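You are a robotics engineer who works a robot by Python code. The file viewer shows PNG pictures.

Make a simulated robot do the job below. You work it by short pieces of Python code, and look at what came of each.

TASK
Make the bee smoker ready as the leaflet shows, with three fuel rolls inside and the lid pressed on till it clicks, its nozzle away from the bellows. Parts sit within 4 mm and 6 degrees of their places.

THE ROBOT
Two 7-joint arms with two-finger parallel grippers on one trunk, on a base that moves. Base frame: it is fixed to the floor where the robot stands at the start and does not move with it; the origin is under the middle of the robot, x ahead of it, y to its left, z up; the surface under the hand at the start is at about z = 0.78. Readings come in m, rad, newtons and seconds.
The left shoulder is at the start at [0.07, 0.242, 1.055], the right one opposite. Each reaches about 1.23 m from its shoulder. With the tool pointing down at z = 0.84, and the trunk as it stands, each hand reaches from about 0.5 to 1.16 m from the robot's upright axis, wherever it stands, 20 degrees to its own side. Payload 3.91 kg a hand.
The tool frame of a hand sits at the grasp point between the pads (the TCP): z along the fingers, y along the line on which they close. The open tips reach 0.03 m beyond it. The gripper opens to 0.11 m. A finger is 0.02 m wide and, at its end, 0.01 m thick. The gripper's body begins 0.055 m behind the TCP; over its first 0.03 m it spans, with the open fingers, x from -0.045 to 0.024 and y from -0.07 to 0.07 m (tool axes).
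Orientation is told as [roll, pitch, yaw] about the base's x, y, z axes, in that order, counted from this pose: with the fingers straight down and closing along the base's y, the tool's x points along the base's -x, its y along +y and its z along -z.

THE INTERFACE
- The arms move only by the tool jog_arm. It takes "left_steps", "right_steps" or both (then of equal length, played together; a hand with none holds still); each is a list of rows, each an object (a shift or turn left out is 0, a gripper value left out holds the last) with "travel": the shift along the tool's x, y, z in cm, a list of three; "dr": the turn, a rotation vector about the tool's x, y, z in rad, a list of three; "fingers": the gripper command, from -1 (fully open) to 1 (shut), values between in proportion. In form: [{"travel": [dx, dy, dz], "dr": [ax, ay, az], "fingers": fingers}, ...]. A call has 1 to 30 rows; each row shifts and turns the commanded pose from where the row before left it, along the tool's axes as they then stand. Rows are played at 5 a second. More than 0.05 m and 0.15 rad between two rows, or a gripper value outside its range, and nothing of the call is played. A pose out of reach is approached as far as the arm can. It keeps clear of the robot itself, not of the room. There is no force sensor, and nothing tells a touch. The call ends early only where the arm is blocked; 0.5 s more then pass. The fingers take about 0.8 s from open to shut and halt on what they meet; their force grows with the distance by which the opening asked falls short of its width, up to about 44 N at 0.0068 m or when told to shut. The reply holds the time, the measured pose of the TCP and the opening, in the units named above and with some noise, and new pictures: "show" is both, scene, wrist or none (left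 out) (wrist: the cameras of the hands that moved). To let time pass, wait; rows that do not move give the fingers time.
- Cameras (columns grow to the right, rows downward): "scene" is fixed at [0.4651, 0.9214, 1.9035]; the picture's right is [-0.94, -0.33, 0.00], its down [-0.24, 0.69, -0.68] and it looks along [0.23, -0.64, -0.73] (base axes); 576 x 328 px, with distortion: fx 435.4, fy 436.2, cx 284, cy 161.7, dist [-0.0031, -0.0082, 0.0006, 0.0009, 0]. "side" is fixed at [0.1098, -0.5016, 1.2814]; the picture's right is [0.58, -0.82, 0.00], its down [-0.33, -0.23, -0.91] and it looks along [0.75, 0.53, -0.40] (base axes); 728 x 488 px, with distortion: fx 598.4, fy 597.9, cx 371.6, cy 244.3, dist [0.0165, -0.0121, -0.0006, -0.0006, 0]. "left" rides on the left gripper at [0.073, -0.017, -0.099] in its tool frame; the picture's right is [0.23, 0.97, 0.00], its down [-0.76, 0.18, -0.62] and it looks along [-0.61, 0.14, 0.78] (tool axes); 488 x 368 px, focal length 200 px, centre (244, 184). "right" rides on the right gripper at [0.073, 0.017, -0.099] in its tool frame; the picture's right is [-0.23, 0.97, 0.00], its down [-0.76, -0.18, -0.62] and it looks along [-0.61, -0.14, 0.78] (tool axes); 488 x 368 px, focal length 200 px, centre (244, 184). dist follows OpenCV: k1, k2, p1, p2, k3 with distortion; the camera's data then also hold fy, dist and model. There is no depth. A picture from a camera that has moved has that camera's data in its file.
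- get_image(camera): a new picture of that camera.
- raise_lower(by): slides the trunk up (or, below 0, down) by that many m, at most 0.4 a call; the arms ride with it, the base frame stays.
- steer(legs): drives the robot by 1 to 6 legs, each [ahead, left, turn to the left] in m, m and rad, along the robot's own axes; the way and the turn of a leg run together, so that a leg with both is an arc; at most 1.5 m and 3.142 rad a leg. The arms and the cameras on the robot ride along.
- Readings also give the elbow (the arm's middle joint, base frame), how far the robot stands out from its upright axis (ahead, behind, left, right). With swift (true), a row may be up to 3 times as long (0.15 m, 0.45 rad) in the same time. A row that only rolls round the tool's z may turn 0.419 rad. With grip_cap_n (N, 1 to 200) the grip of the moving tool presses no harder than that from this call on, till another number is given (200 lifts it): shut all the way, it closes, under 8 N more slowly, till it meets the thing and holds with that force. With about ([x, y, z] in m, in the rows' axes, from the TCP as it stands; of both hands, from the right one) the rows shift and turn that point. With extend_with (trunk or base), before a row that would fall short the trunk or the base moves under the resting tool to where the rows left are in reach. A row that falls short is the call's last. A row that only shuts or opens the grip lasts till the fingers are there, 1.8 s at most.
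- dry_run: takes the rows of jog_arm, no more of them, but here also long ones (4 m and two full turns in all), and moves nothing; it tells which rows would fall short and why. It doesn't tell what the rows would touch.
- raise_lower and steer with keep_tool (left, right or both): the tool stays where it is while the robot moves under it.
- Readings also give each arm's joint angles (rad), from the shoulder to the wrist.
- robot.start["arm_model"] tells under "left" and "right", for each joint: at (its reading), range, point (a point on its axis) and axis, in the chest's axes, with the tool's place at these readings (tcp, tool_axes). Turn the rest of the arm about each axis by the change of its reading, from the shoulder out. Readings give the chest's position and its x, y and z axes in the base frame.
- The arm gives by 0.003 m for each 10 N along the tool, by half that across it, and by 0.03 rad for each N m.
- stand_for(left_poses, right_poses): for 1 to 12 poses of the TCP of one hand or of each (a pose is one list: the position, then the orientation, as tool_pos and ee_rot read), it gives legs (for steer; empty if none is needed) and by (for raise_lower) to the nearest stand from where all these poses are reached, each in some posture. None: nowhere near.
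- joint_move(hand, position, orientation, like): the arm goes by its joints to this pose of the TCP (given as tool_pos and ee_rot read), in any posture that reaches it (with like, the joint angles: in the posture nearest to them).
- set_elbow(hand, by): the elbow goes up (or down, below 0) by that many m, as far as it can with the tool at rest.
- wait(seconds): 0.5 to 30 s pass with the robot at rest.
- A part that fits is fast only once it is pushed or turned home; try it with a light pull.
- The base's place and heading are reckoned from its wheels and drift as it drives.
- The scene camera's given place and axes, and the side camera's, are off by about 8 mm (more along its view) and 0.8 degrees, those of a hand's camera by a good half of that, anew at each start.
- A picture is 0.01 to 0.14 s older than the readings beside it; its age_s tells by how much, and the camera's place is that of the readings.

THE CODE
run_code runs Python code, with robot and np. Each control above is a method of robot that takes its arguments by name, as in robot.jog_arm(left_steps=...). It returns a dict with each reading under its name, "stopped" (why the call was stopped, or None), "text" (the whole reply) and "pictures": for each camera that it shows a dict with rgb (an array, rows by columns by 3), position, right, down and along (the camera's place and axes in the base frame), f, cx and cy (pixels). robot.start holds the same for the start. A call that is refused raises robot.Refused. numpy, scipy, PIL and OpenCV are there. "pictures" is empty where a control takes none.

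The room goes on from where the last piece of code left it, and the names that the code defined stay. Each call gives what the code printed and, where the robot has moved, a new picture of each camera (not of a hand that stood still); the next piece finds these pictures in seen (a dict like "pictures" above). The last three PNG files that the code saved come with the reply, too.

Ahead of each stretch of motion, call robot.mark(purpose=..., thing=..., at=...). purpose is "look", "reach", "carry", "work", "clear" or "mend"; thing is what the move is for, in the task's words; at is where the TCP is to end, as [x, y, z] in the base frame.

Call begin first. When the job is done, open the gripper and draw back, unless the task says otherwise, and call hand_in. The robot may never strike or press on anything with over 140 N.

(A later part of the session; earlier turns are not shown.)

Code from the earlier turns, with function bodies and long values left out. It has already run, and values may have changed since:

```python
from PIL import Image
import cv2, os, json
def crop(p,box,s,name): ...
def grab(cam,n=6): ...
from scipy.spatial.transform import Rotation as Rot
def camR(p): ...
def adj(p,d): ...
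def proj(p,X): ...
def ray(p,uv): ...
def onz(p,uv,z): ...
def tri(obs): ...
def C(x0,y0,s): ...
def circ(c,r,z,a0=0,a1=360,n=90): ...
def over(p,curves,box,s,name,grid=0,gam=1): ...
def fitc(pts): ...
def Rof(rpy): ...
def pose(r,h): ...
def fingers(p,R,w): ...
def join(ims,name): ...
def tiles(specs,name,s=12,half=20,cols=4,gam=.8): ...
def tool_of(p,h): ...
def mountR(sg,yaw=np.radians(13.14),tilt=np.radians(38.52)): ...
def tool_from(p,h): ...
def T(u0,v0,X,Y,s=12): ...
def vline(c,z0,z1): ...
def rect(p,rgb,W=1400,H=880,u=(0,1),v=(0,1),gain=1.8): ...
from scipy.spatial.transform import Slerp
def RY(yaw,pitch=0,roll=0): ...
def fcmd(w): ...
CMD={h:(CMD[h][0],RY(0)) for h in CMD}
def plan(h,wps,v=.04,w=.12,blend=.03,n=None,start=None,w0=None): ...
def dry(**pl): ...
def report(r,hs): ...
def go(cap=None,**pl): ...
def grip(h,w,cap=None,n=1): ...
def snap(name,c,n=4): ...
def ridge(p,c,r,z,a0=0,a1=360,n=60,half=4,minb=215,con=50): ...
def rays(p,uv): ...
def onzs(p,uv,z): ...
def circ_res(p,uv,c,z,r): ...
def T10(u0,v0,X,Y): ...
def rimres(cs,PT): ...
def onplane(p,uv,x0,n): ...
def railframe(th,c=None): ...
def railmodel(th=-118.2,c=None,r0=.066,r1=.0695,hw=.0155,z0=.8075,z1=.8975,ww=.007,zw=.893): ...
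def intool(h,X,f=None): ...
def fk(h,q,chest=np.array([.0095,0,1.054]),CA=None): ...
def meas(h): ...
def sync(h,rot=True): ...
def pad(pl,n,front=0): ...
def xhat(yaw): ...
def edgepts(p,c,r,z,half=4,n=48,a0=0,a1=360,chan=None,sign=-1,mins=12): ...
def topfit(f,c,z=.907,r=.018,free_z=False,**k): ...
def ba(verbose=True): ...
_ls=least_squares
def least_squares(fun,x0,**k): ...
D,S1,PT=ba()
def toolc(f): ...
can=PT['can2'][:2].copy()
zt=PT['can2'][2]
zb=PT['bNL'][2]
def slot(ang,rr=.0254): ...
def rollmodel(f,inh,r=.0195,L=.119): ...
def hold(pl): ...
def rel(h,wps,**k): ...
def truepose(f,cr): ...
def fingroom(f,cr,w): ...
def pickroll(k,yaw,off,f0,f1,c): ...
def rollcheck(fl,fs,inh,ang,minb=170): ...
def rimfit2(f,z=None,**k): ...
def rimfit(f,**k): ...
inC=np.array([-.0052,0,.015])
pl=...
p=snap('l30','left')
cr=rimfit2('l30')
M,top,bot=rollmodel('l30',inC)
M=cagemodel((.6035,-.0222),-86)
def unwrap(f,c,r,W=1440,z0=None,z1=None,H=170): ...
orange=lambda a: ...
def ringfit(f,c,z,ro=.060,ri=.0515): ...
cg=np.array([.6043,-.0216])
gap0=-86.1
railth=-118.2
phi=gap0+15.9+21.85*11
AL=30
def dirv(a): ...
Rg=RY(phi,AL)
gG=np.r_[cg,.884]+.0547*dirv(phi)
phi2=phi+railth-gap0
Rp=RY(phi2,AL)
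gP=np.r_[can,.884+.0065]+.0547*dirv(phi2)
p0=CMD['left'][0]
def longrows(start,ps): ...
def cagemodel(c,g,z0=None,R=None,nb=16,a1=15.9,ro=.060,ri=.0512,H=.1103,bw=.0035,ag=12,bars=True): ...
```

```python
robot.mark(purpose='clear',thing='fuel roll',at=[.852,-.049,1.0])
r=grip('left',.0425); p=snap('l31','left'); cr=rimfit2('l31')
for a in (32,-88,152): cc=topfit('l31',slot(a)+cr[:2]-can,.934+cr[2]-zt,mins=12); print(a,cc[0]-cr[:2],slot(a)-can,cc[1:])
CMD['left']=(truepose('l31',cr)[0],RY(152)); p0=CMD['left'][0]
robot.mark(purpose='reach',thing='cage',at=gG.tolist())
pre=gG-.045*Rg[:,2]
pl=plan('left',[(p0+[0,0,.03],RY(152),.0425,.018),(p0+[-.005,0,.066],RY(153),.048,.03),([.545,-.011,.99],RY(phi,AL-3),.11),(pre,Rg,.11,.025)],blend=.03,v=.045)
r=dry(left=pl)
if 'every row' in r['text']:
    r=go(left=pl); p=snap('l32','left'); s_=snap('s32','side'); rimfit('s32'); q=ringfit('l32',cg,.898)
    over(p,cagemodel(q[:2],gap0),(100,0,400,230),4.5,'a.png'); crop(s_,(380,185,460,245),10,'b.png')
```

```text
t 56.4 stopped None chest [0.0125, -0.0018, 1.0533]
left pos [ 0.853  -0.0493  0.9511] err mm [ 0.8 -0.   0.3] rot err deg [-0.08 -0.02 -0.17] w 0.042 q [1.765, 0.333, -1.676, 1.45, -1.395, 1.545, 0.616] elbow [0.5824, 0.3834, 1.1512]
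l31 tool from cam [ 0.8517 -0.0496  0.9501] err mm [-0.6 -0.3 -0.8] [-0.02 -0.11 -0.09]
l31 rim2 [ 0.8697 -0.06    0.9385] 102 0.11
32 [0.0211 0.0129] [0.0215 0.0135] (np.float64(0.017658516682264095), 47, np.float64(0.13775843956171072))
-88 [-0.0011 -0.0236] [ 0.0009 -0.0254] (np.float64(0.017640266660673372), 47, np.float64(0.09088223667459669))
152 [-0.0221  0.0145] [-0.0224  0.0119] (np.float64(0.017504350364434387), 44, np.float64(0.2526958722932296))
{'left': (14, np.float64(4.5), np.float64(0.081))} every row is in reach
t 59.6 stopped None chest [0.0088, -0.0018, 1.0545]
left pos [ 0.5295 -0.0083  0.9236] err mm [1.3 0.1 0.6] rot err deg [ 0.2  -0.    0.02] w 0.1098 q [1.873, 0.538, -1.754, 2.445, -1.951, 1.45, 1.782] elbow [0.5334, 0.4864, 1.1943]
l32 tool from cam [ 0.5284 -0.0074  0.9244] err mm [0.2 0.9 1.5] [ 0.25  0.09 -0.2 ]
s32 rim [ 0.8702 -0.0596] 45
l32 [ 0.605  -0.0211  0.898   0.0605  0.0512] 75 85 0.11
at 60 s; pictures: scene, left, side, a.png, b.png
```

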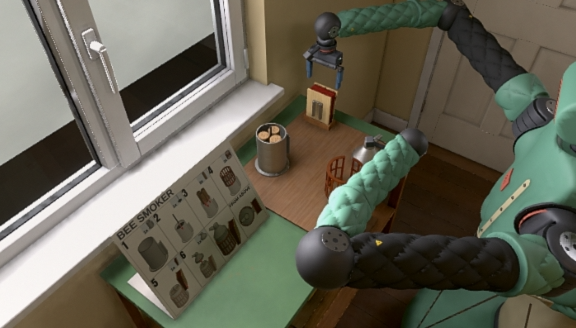

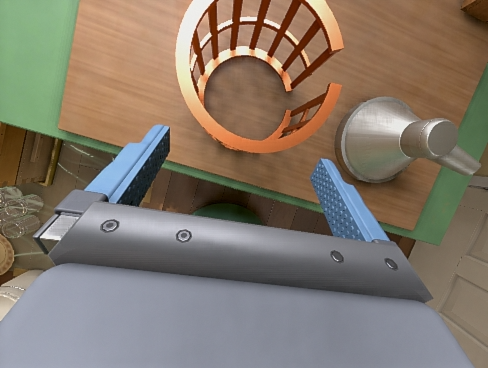

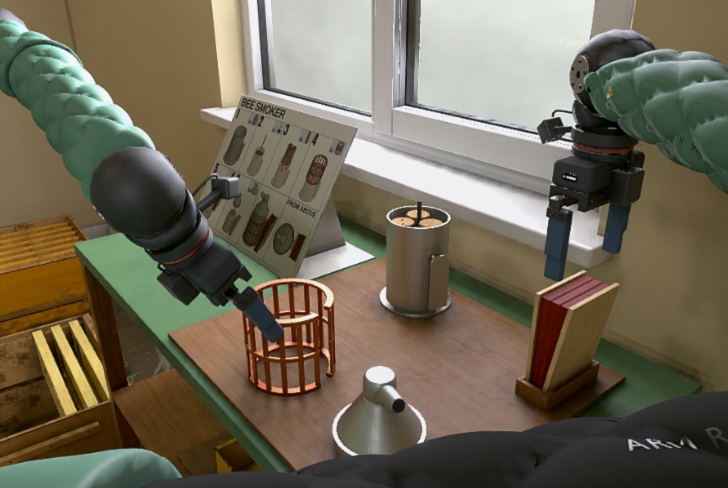

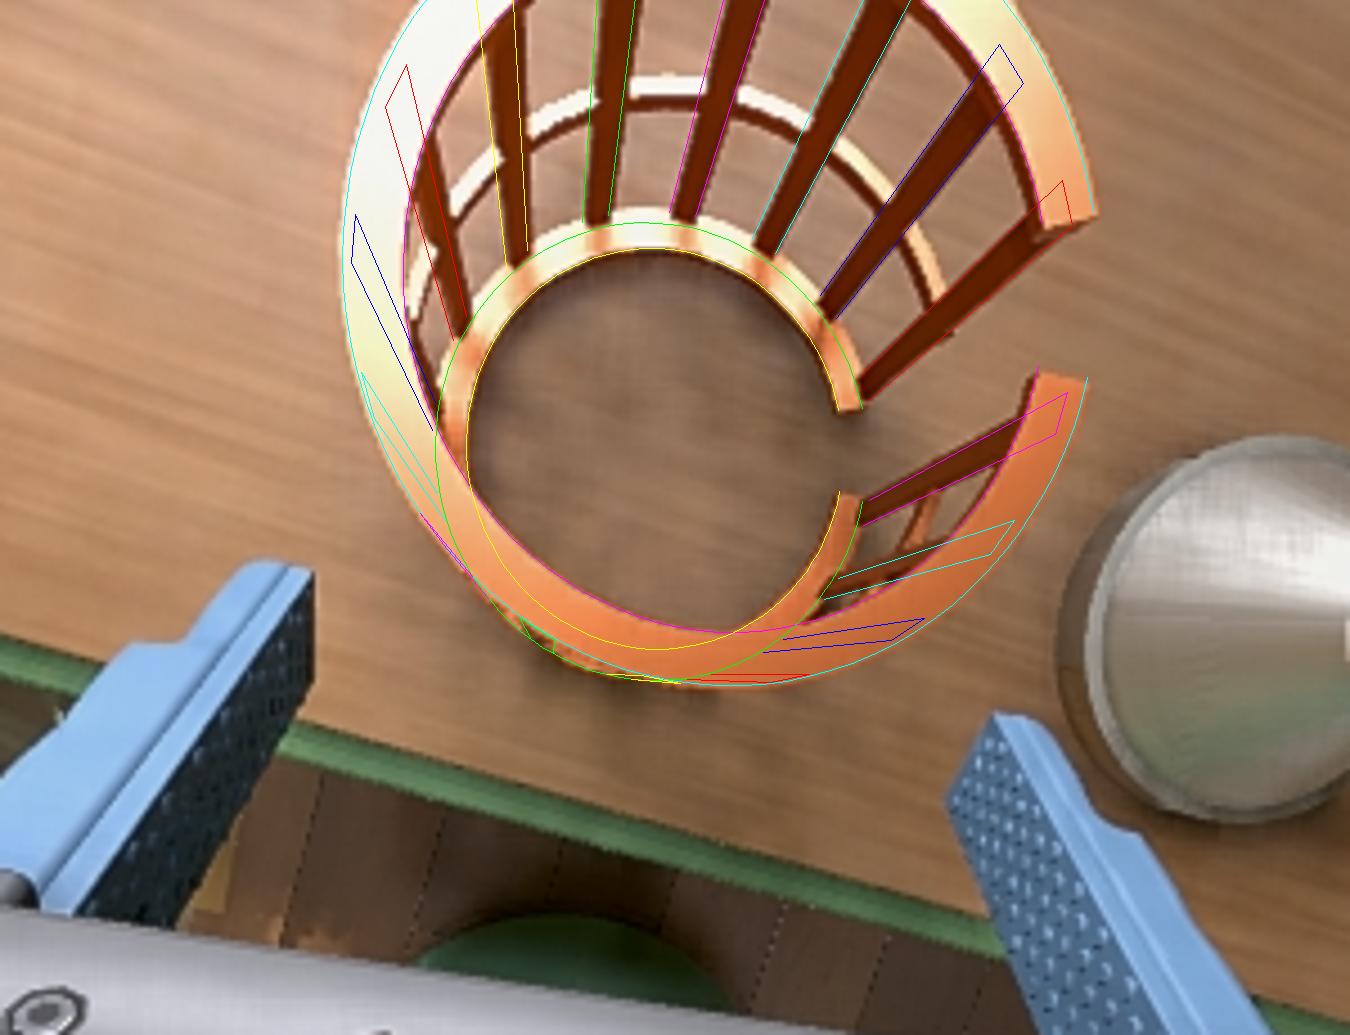

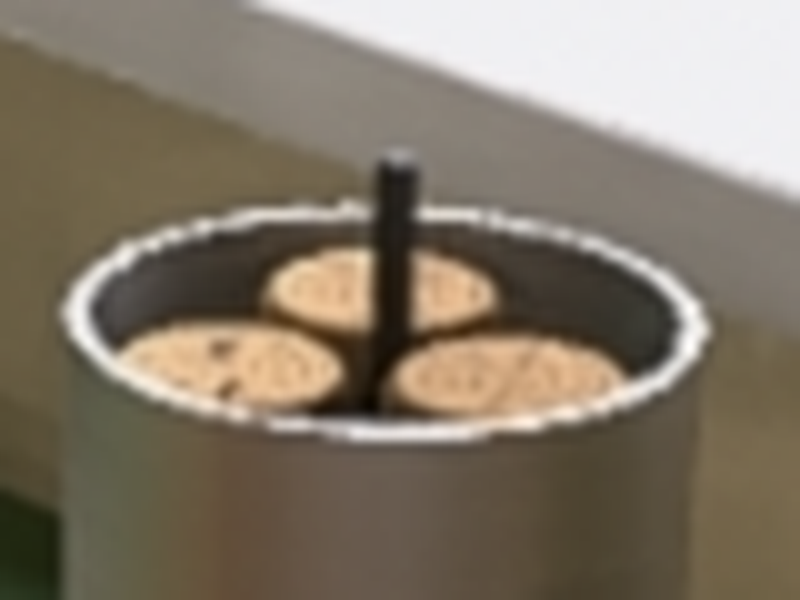

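```python
tp,tR=toolc('l32'); CMD['left']=(tp-np.r_[q[:2]-cg,0],tR)
pl=plan('left',[(gG,Rg,.11)],v=.014)
r=go(left=pl); p=snap('l33','left'); s_=snap('s33','side'); q=ringfit('l33',cg,.898); tp,tR=toolc('l33')
d=tp-np.r_[q[:2],0]; print('radial',d@dirv(phi),'lateral',d@dirv(phi+90),'z',tp[2])
over(p,cagemodel(q[:2],gap0)+fingers(tp,tR,.088),(100,0,400,230),4.5,'a.png'); over(s_,fingers(tp-np.r_[q[:2]-cg,0],tR,.088),(215,250,345,402),7,'b.png')
```

```text
t 60.8 stopped None chest [0.0101, -0.0019, 1.0548]
left pos [ 0.5536 -0.013   0.8833] err mm [ 3.2 -0.8 -0.7] rot err deg [-0.22  0.19 -0.12] w 0.1098 q [1.813, 0.531, -1.806, 2.402, -2.046, 1.417, 1.772] elbow [0.5442, 0.4855, 1.1627]
l33 tool from cam [ 0.5519 -0.0115  0.883 ] err mm [ 1.5  0.8 -1. ] [-0.28  0.08 -0.18]
l33 [ 0.6048 -0.0204  0.898   0.0602  0.051 ] 40 74 0.11
radial 0.05360092831417259 lateral 0.00023759209291709176 z 0.8829675587574722
at 61 s; pictures: scene, left, side, a.png, b.png
```

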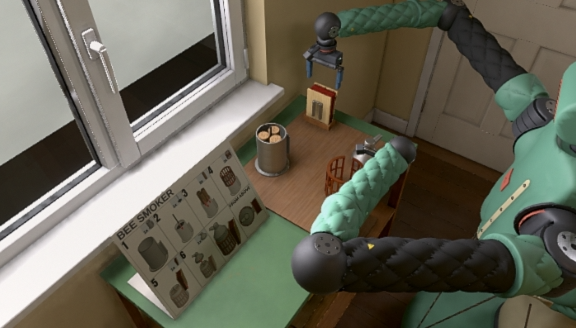

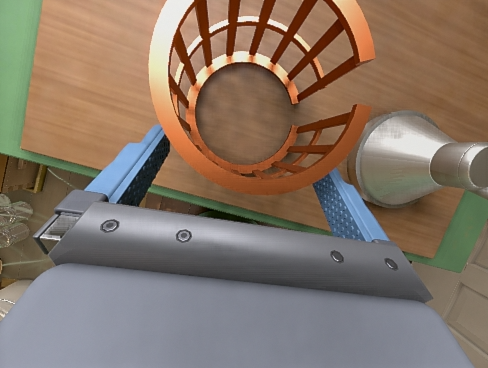

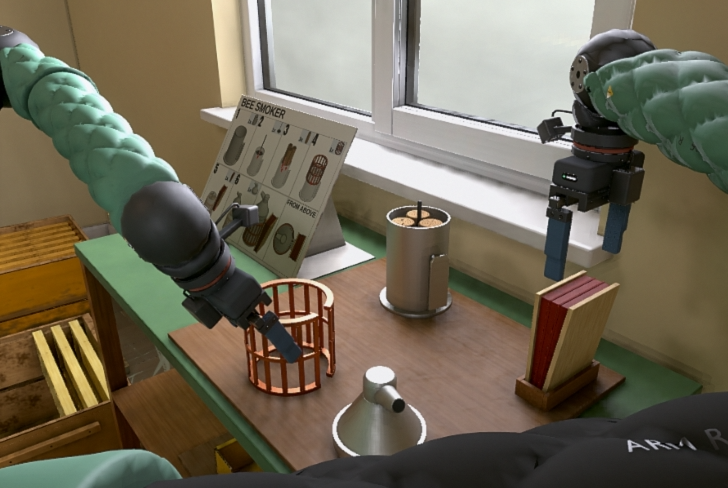

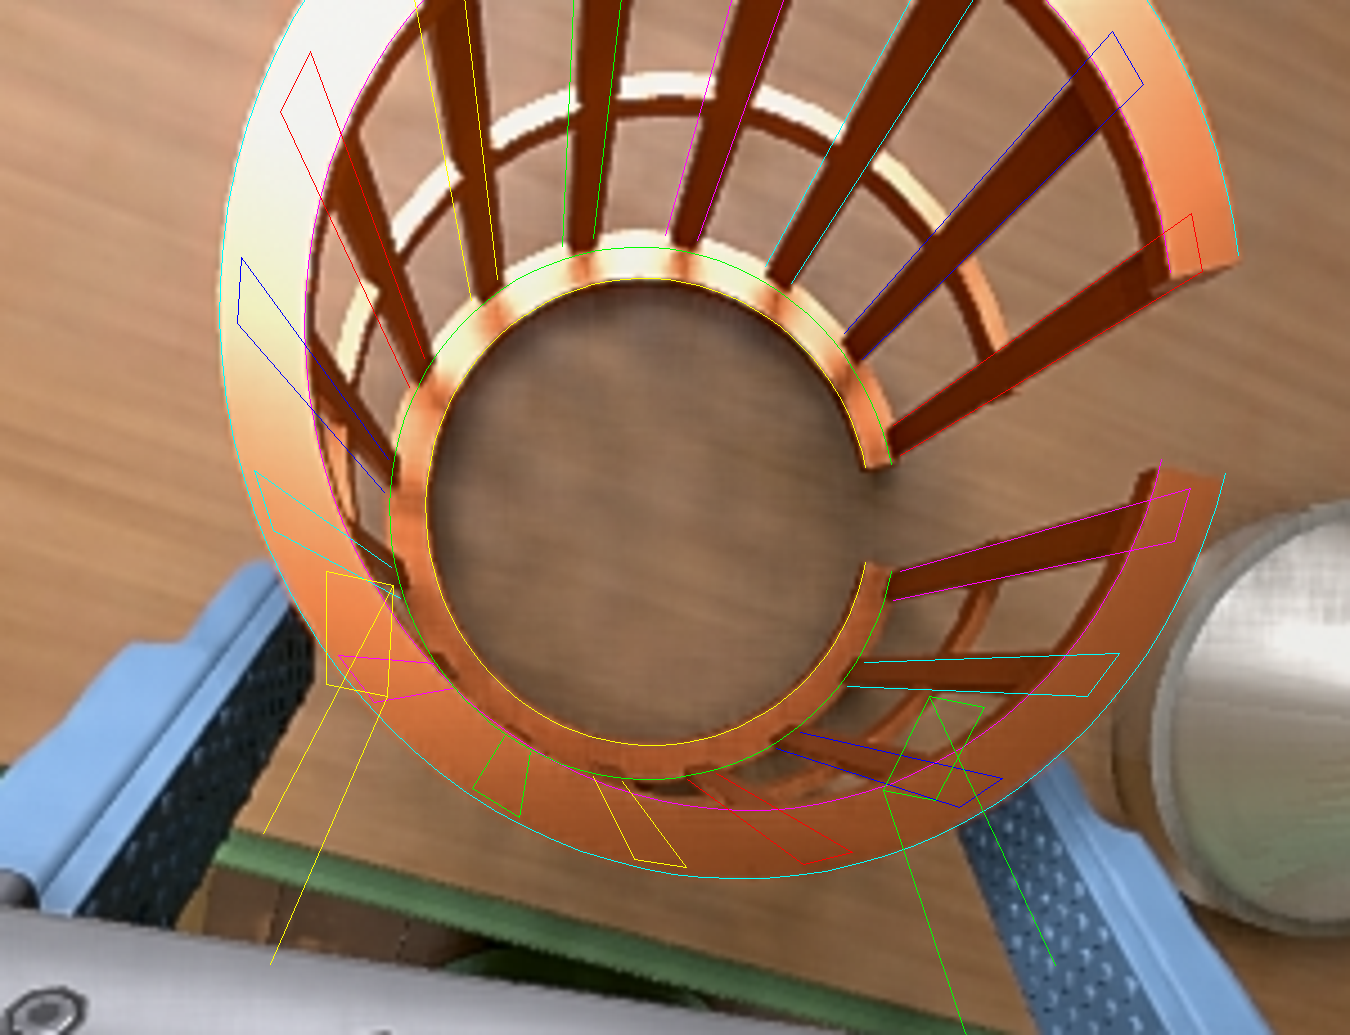

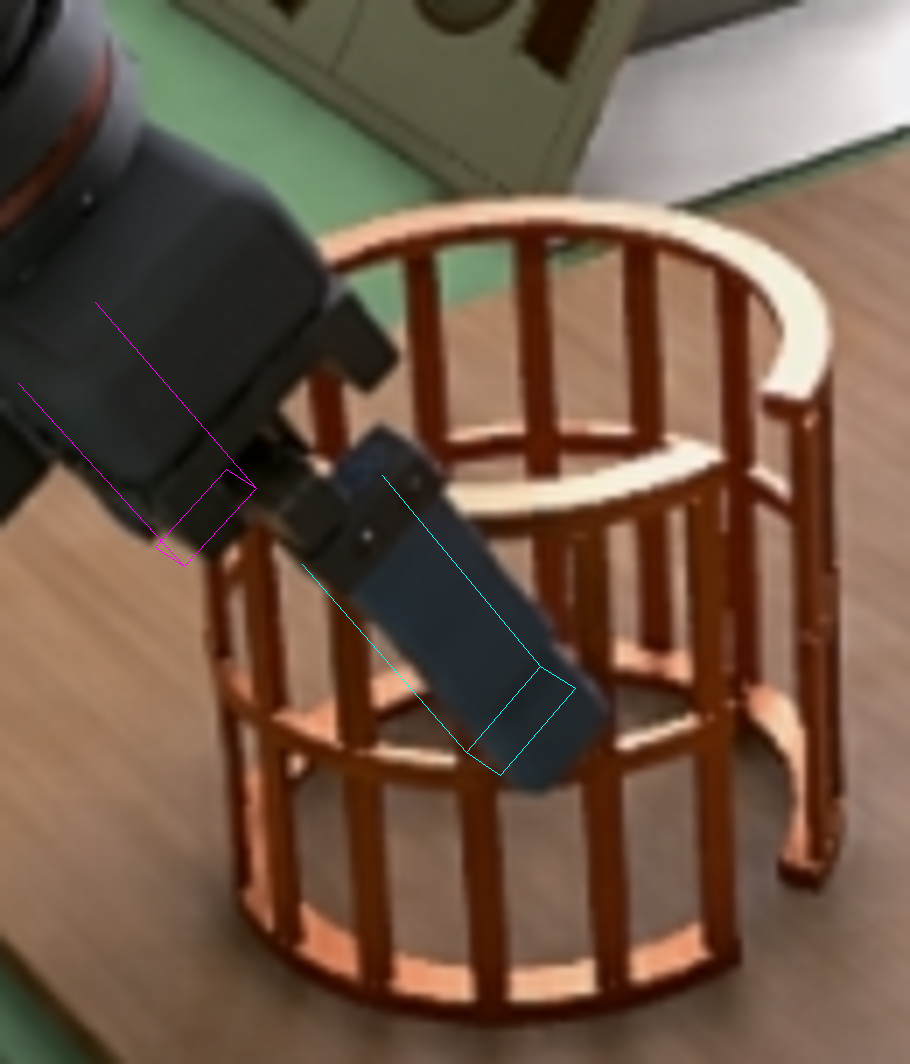

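```python
CMD['left']=(tp-np.r_[q[:2]-cg,0],Rg)
r=grip('left',0,cap=12); p=snap('l34','left'); s_=snap('s34','side'); q=ringfit('l34',cg,.898); tp,tR=toolc('l34')
d=tp-np.r_[q[:2],0]; print('radial',d@dirv(phi),'lateral',d@dirv(phi+90),'z',tp[2])
over(p,cagemodel(q[:2],gap0,bars=False),(100,0,400,230),4.5,'a.png'); crop(s_,(215,250,345,402),7,'b.png')
```

```text
t 63.1 stopped None chest [0.0102, -0.0015, 1.0549]
left pos [ 0.5536 -0.0131  0.8836] err mm [ 2.2 -0.4  0.6] rot err deg [-0.01 -0.08  0.36] w 0.0872 q [1.82, 0.527, -1.813, 2.402, -2.049, 1.421, 1.782] elbow [0.5407, 0.4835, 1.1691]
l34 tool from cam [ 0.5511 -0.013   0.8831] err mm [-0.3 -0.4  0.1] [-0.07 -0.09  0.23]
l34 [ 0.6035 -0.022   0.898   0.0601  0.0509] 44 81 0.13
radial 0.053197306579438226 lateral 0.00012965323870919575 z 0.8830634848382035
at 63 s; pictures: scene, left, side, a.png, b.png
```

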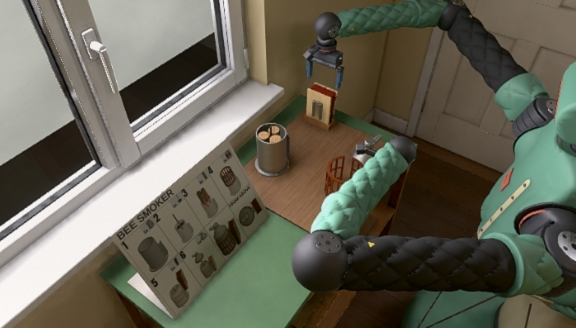

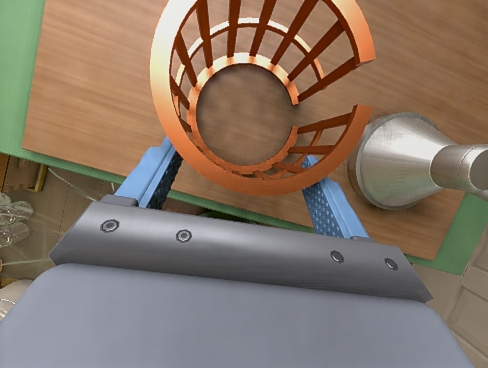

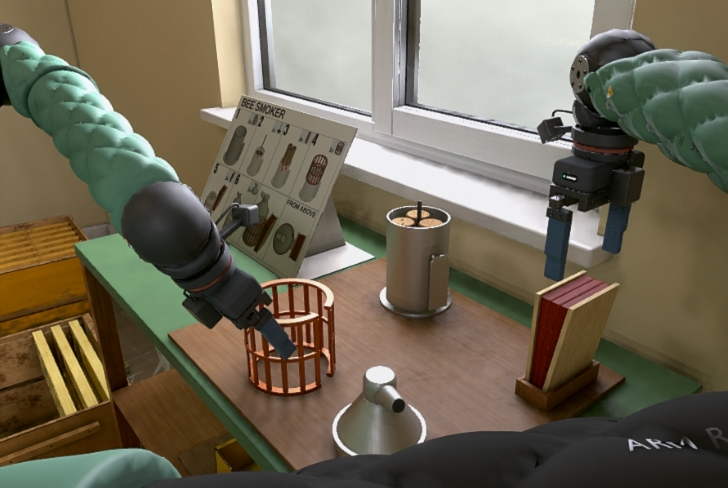

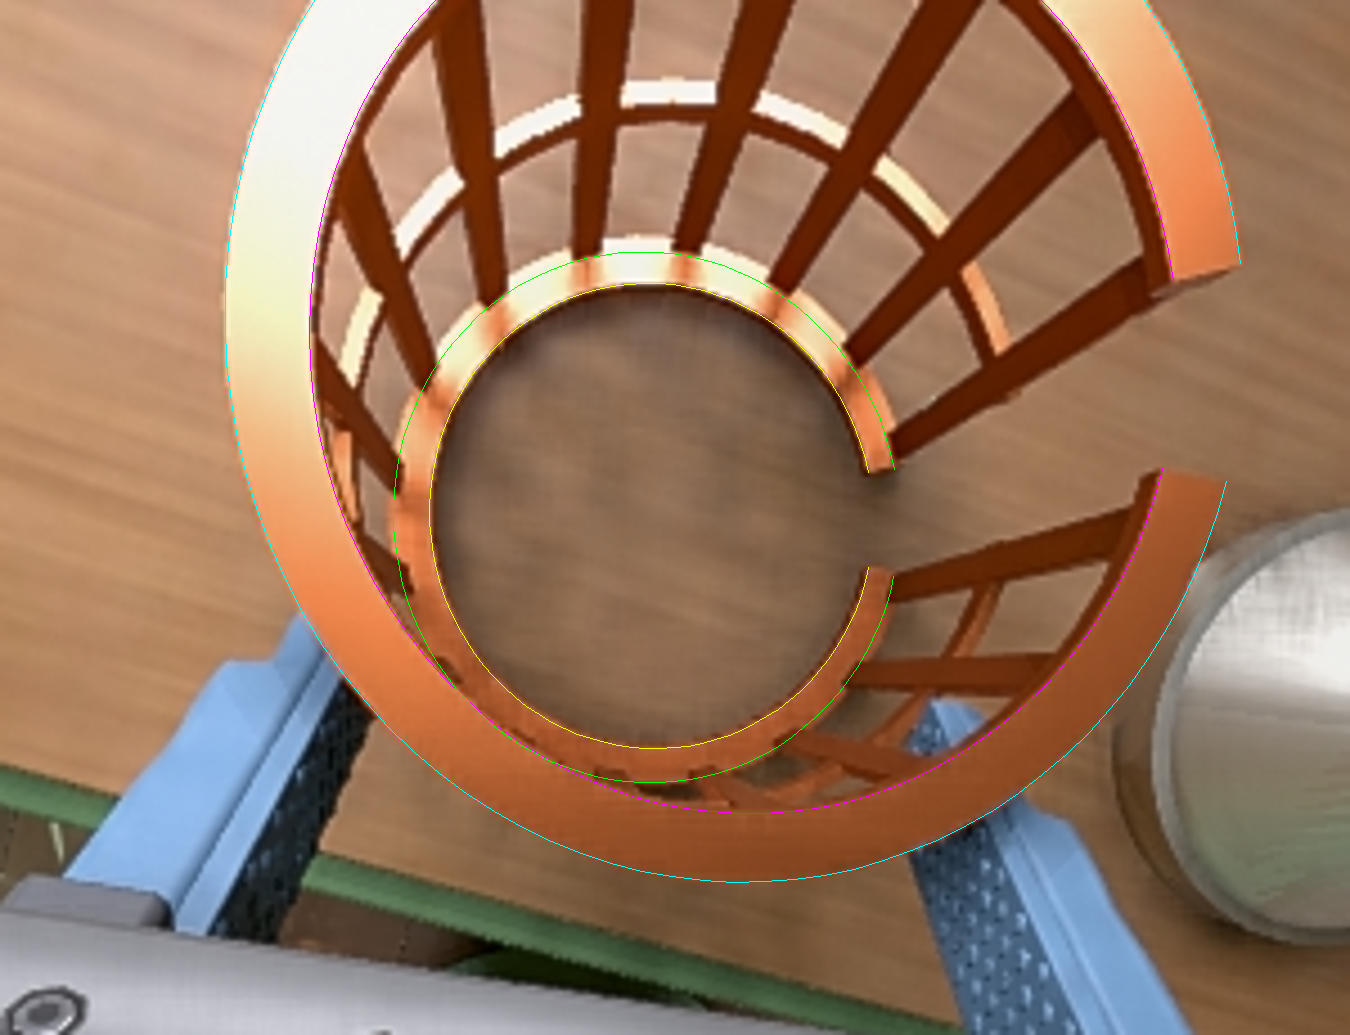

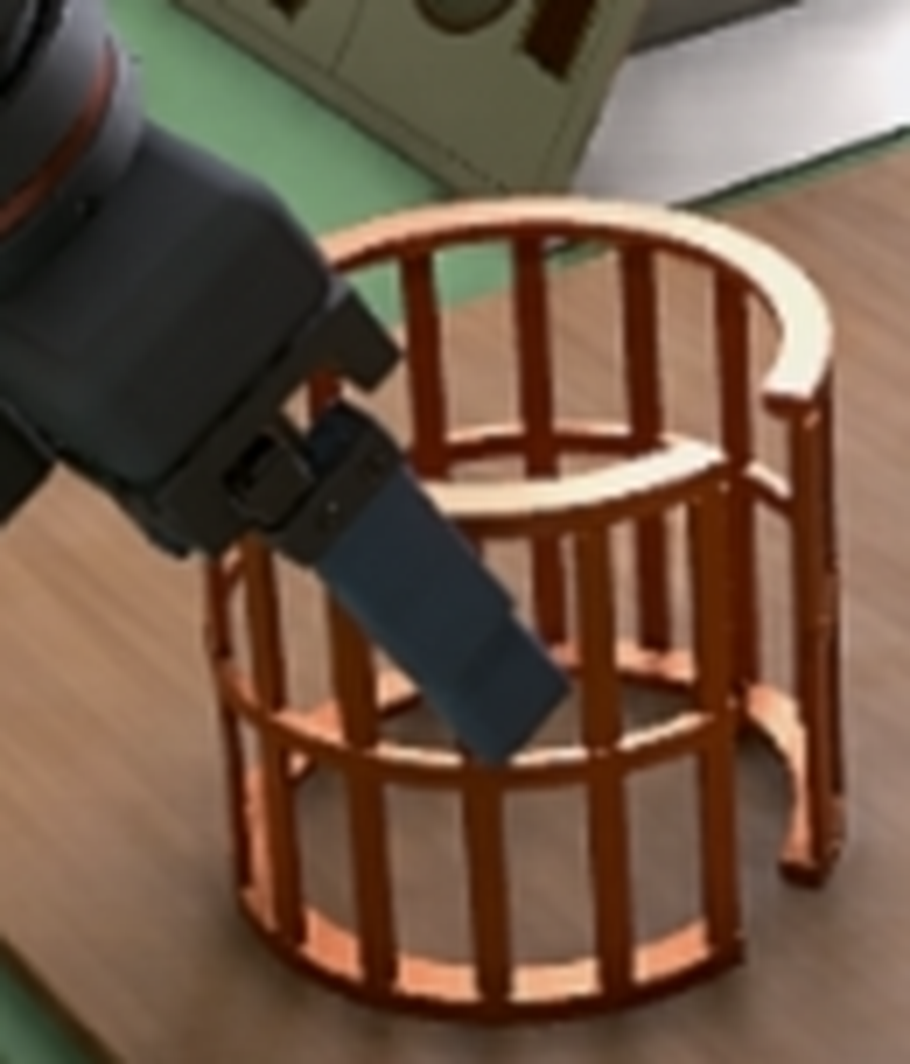

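```python
# cage pose in the tool frame at the grasp
tp,tR=toolc('l34'); cage_in=(tR.T@(np.r_[q[:2],zb]-tp), tR.T@Rot.from_euler('z',gap0,degrees=True).as_matrix())
def tool_for(inh,pos,R): 
    tR=R@inh[1].T; return np.array(pos)-tR@inh[0],tR
def Rz(a): return Rot.from_euler('z',a,degrees=True).as_matrix()
can=np.array([.8702,-.0597])
CMD['left']=(tp-np.r_[q[:2]-cg,0],tR); p0=CMD['left'][0]
e,Re=tool_for(cage_in,np.r_[can,.974],Rz(railth))
robot.mark(purpose='carry',thing='cage',at=(e-[0,0,.18]).tolist())
Rm=lambda s:Slerp([0,1],Rot.from_matrix([tR,Re]))([s]).as_matrix()[0]
pl=hold(plan('left',[(p0+[.004,0,.04],Rm(0),None,.025),(p0+[.09,0,.18],Rm(.35)),(e+[-.07,.003,.012],Rm(.9)),(e,Re,None,.025)],blend=.05,v=.035))
pl['rows']=[dict(fingers=1.)]+pl['rows']
for (a,Ra,_) in pl['tr']: print((a+Ra@cage_in[0]),end=' ')
r=dry(left=pl)
if 'every row' in r['text']:
    r=go(cap=200,left=pl); p=snap('l35','left'); s_=snap('s35','side'); tp,tR=toolc('l35')
    cp,cR=tp+tR@cage_in[0],tR@cage_in[1]
    M=cagemodel(cp[:2],0,z0=cp[2],R=cR,bars=False)
    over(p,M+[circ(can,.05,zt)],(100,0,400,230),4.5,'a.png'); over(s_,M,(340,70,480,260),5,'b.png')
```

```text
[ 0.605  -0.0216  0.795 ] [ 0.6076 -0.0216  0.8148] [ 0.6165 -0.0227  0.8385] [ 0.6337 -0.0247  0.8701] [ 0.6503 -0.0267  0.8979] [ 0.6668 -0.0287  0.9257] [ 0.6858 -0.0311  0.9497] [ 0.7092 -0.0352  0.9661] [ 0.7367 -0.0411  0.9751] [ 0.7665 -0.0473  0.9799] [ 0.7936 -0.0529  0.9824] [ 0.8192 -0.0557  0.9821] [ 0.8423 -0.0576  0.9789] [ 0.8632 -0.0592  0.9752] [ 0.8702 -0.0597  0.974 ] Traceback (most recent call last):
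  File "code56", line 15, in <module>
    r=dry(left=pl)
  File "code14", line 27, in dry
    r=robot.dry_run(**{h+'_steps':pl[h]['rows'] for h in pl}); print({h:(len(pl[h]['rows']),round(max(np.linalg.norm(x['travel']) for x in pl[h]['rows']),1),round(max(np.linalg.norm(x['dr']) for x in pl[h]['rows']),3)) for h in pl},r['text']); return r
                                                                                                  ~~~^^^^^^^^^^^^^^^^^^^^^^^^^^^^^^^^^^^^^^^^^^^^^^^^^^^^
  File "code14", line 27, in <genexpr>
    r=robot.dry_run(**{h+'_steps':pl[h]['rows'] for h in pl}); print({h:(len(pl[h]['rows']),round(max(np.linalg.norm(x['travel']) for x in pl[h]['rows']),1),round(max(np.linalg.norm(x['dr']) for x in pl[h]['rows']),3)) for h in pl},r['text']); return r
                                                                                                                     ~^^^^^^^^^^
KeyError: 'travel'
at 63 s; pictures: scene, side
```

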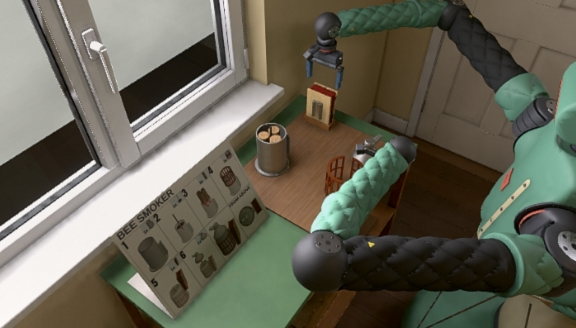

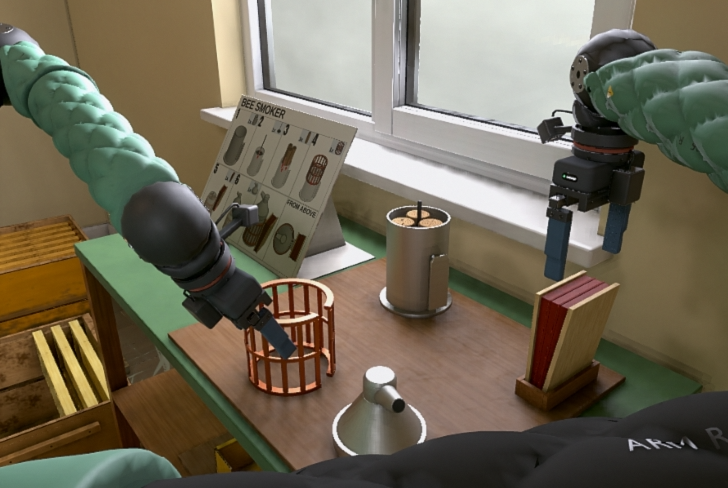

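```python
pl['rows'][0]=dict(travel=[0,0,0],dr=[0,0,0],fingers=1.)
r=dry(left=pl)
if 'every row' in r['text']:
    r=go(cap=200,left=pl); p=snap('l35','left'); s_=snap('s35','side'); tp,tR=toolc('l35')
    cp,cR=tp+tR@cage_in[0],tR@cage_in[1]
    M=cagemodel(cp[:2],0,z0=cp[2],R=cR,bars=False)
    over(p,M+[circ(can,.05,zt)],(100,0,400,230),4.5,'a.png'); over(s_,M,(340,70,480,260),5,'b.png')
```

```text
{'left': (16, np.float64(3.6), np.float64(0.084))} every row is in reach
t 66.8 stopped None chest [0.0105, -0.0013, 1.0529]
left pos [ 0.8309 -0.0207  1.0702] err mm [0.4 3.5 0.9] rot err deg [-0.07 -0.37 -0.28] w 0.0867 q [1.861, 0.55, -1.597, 1.737, -1.566, 1.176, 0.503] elbow [0.5322, 0.4903, 1.191]
l35 tool from cam [ 0.8296 -0.0206  1.0693] err mm [-1.   3.6 -0. ] [-0.05 -0.44 -0.13]
at 67 s; pictures: scene, left, side, a.png, b.png
```

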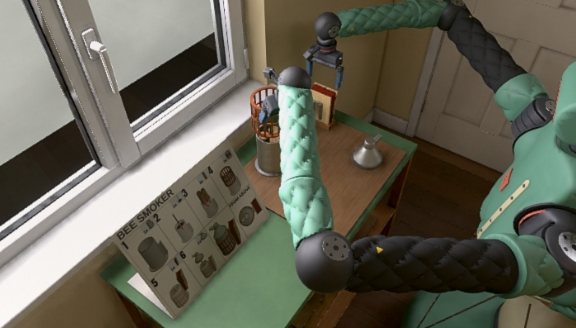

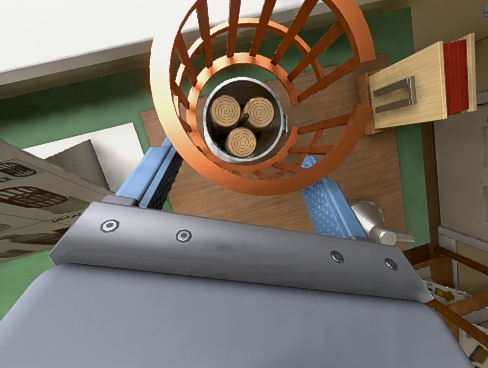

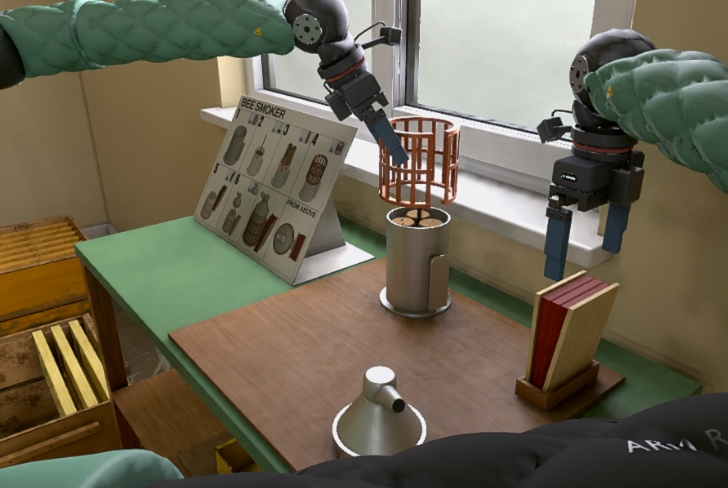

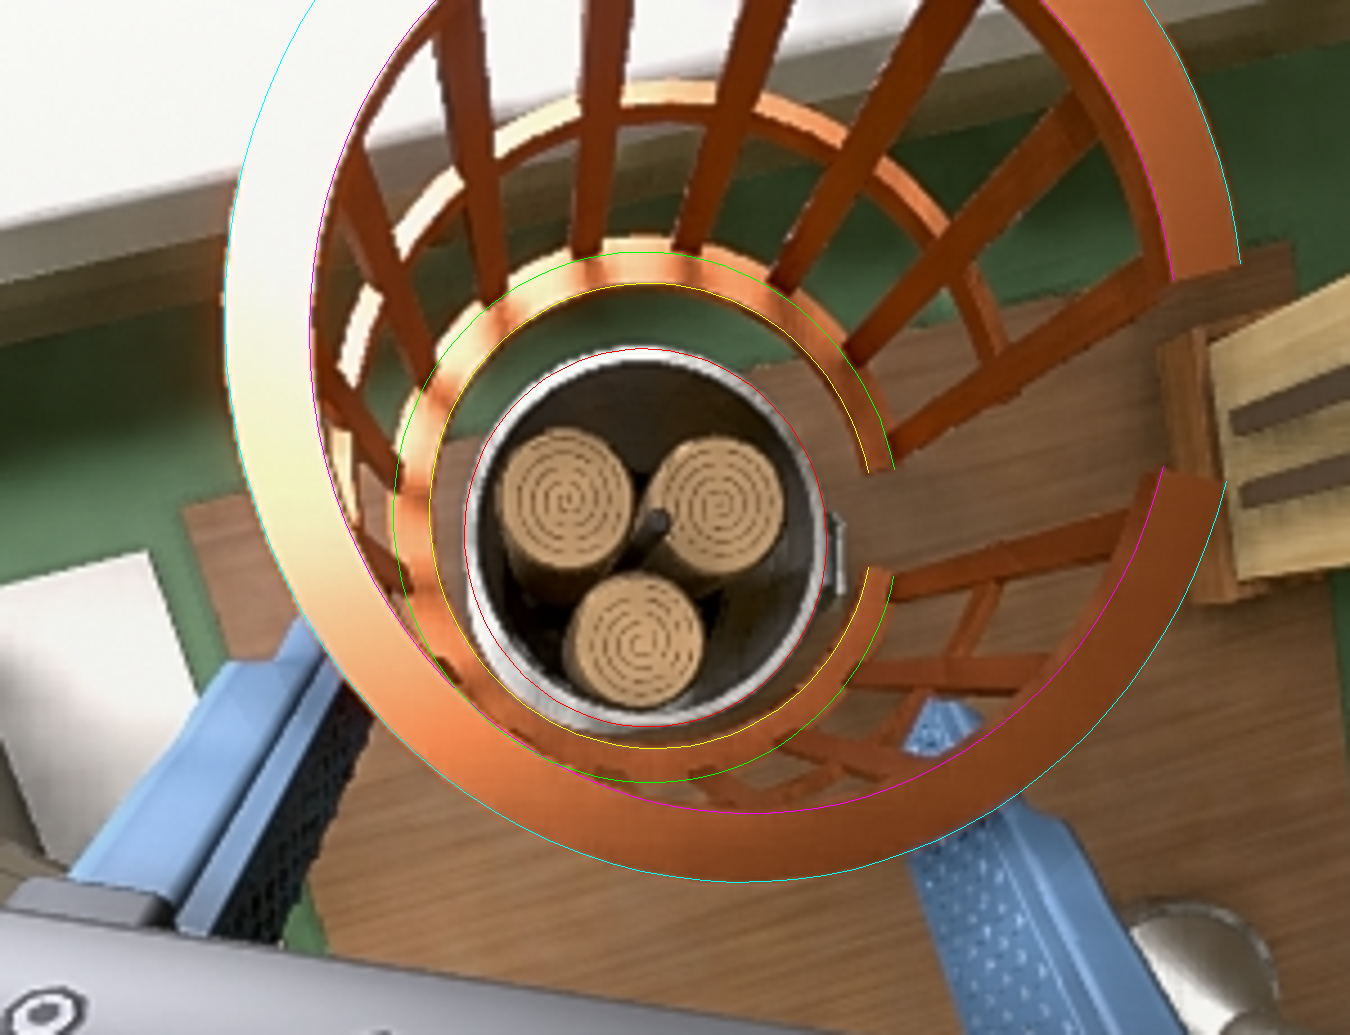

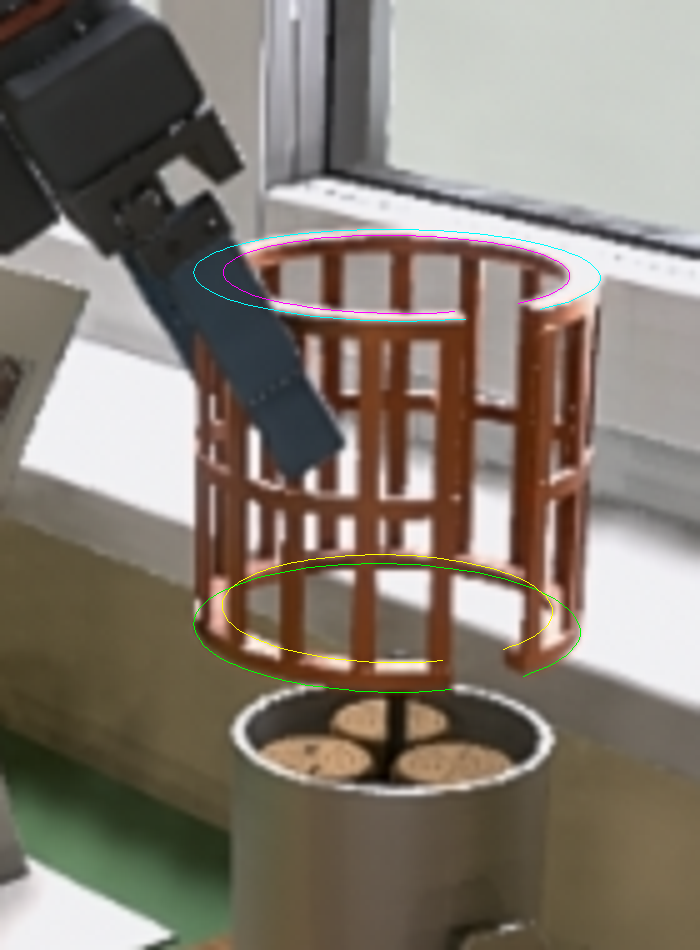

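```python
def cagefit(f,inh,verbose=True):
    """6-DoF fit of the held cage (in the tool frame) from ring edges"""
    tp,tR=toolc(f); p=S1[f]; cp,cR=tp+tR@inh[0],tR@inh[1]
    def loc(cp,cR):
        q=dict(p); q['position']=cR.T@(p['position']-cp)
        for k in ('right','down','along'): q[k]=cR.T@p[k]
        return q
    rings=[(.0602,.1103,-1),(.051,.1103,1),(.051,.0062,1)]; x=np.zeros(5)
    def ap(x): return cp+x[:3],Rot.from_rotvec([x[3],x[4],0]).as_matrix()@cR
    for hf in [2.5,1.5]:
        q=loc(*ap(x)); U=[edgepts(q,(0,0),r,z,half=hf,n=150,a0=14,a1=346,sign=sg,mins=18,chan=lambda a:a[...,0]) for r,z,sg in rings]
        s=_ls(lambda x:np.concatenate([circ_res(loc(*ap(x)),u,np.zeros(2),z,r) for u,(r,z,sg) in zip(U,rings)]),x,loss='cauchy',f_scale=.25,x_scale=.001); x=s.x
    if verbose: print('cage dev mm/mrad',np.round(1000*x,2),[len(u) for u in U],np.round(np.median(np.abs(s.fun)),2))
    return ap(x)
cagefit('l34',cage_in); cp,cR=cagefit('l35',cage_in); cr=rimfit2('l35')
print('bottom',cp,'rel',1000*(cp-cr),'axis',cR[:,2],'gap dir',np.degrees(np.arctan2(cR[1,0],cR[0,0])))
a=over(S1['s35'],railmodel(railth,can,r0=.0665,r1=.0697,z1=.8995,z0=.809),(415,240,465,325),11,'a.png',gam=.7)
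b=over(S1['l35'],railmodel(railth,cr[:2],r0=.0665,r1=.0697,z1=.8995,z0=.809),(270,100,310,150),19,'a.png',gam=.7); join([a,b],'a.png')
```

```text
cage dev mm/mrad [ 0.17 -0.1  -0.25 -0.7  -1.28] [65, 99, 150] 0.1
cage dev mm/mrad [ 0.21 -0.12 -0.2  -0.6  -2.23] [54, 79, 138] 0.16
l35 rim2 [ 0.8705 -0.0595  0.9391] 120 0.09
bottom [ 0.8701 -0.0564  0.9741] rel [-0.4379  3.1364 34.9819] axis [-0.0099  0.0014  0.9999] gap dir -118.32424103185544
at 67 s; pictures: a.png
```

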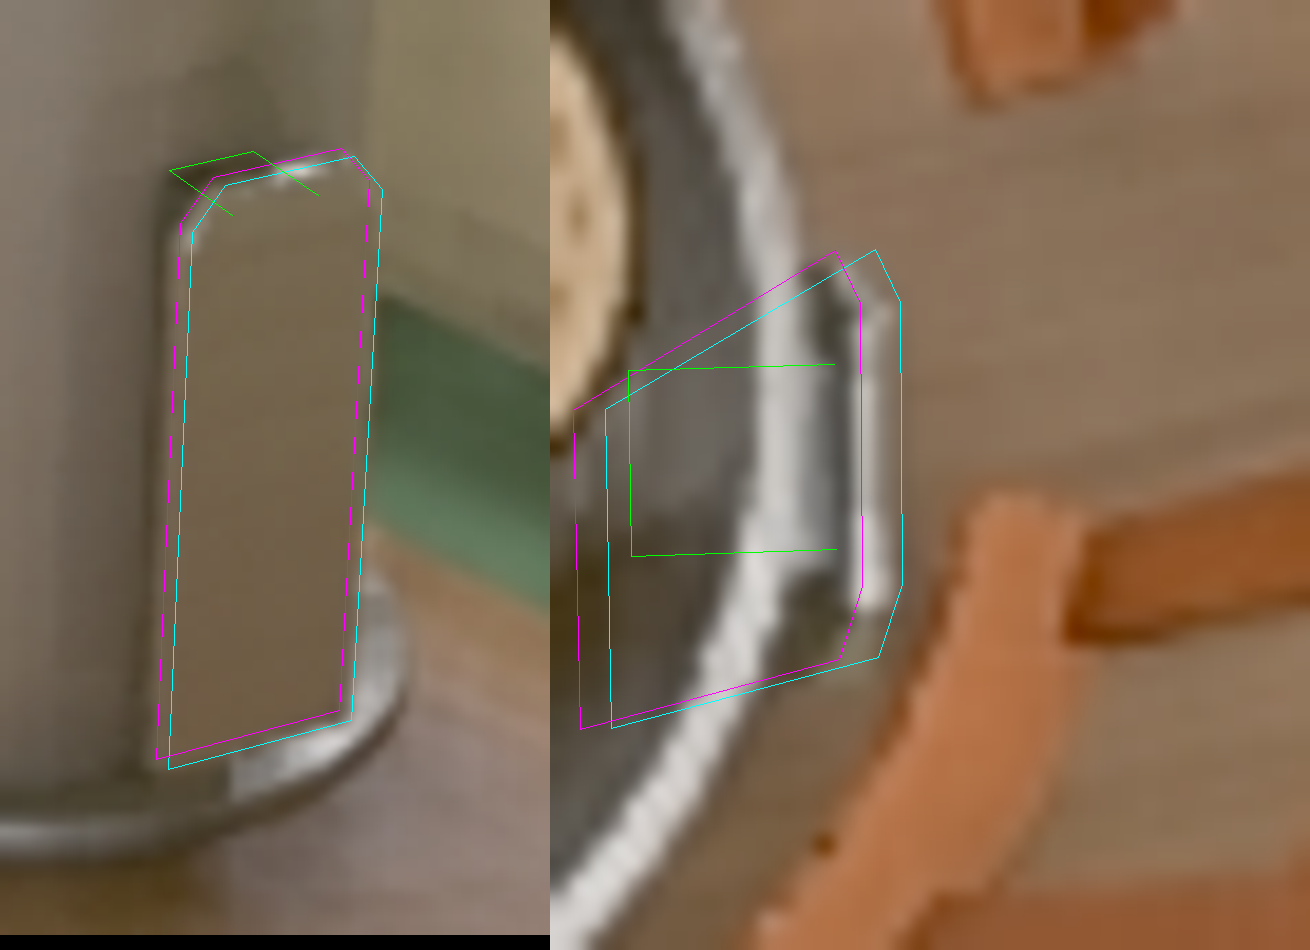

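```python
railth=-118.8
CMD['left']=truepose('l35',cr)
e,Re=tool_for(cage_in,np.r_[can,zt+.005],Rz(railth))
pl=hold(plan('left',[(e+[0,0,.012],Re,None,.009),(e,Re,None,.006)],blend=.005))
def cagecheck(fl,fs=None):
    p=snap(fl,'left'); cp,cR=cagefit(fl,cage_in); cr=rimfit2(fl); tp,tR=toolc(fl); c0,R0_=tp+tR@cage_in[0],tR@cage_in[1]
    print('rel mm fit',np.round(1000*(cp-cr),2),'rigid',np.round(1000*(c0-cr),2),'axis',cR[:,2],R0_[:,2],'gap',np.round(np.degrees(np.arctan2(cR[1,0],cR[0,0])),2))
    M=cagemodel(cp[:2],0,z0=cp[2],R=cR,bars=False)
    a=crop(p,(170,35,320,190),6,'a.png')
    if fs: s_=snap(fs,'side'); rimfit(fs); join([a,crop(s_,(360,110,475,325),4.3,'a.png')],'a.png')
    return cp,cR,cr
r=go(left=pl); cp,cR,cr=cagecheck('l36','s36')
```

```text
t 68.5 stopped None chest [0.0106, -0.0014, 1.0529]
left pos [ 0.8336 -0.0264  1.0404] err mm [ 2.7 -2.6  1.4] rot err deg [-0.01  0.43 -0.08] w 0.0867 q [1.829, 0.543, -1.607, 1.737, -1.583, 1.157, 0.503] elbow [0.534, 0.4896, 1.1783]
l36 tool from cam [ 0.832  -0.0255  1.0403] err mm [ 1.  -1.6  1.3] [0.02 0.41 0.14]
cage dev mm/mrad [ 0.2  -0.08 -0.18 -0.18 -2.19] [62, 81, 116] 0.15
l36 rim2 [ 0.8699 -0.0591  0.9391] 120 0.09
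rel mm fit [ 1.   -2.24  5.47] rigid [ 0.79 -2.16  5.65] axis [ 0.0049 -0.0002  1.    ] [ 0.0071 -0.0003  1.    ] gap -118.66
s36 rim [ 0.8695 -0.0587] 13
at 68 s; pictures: scene, left, side, a.png
```

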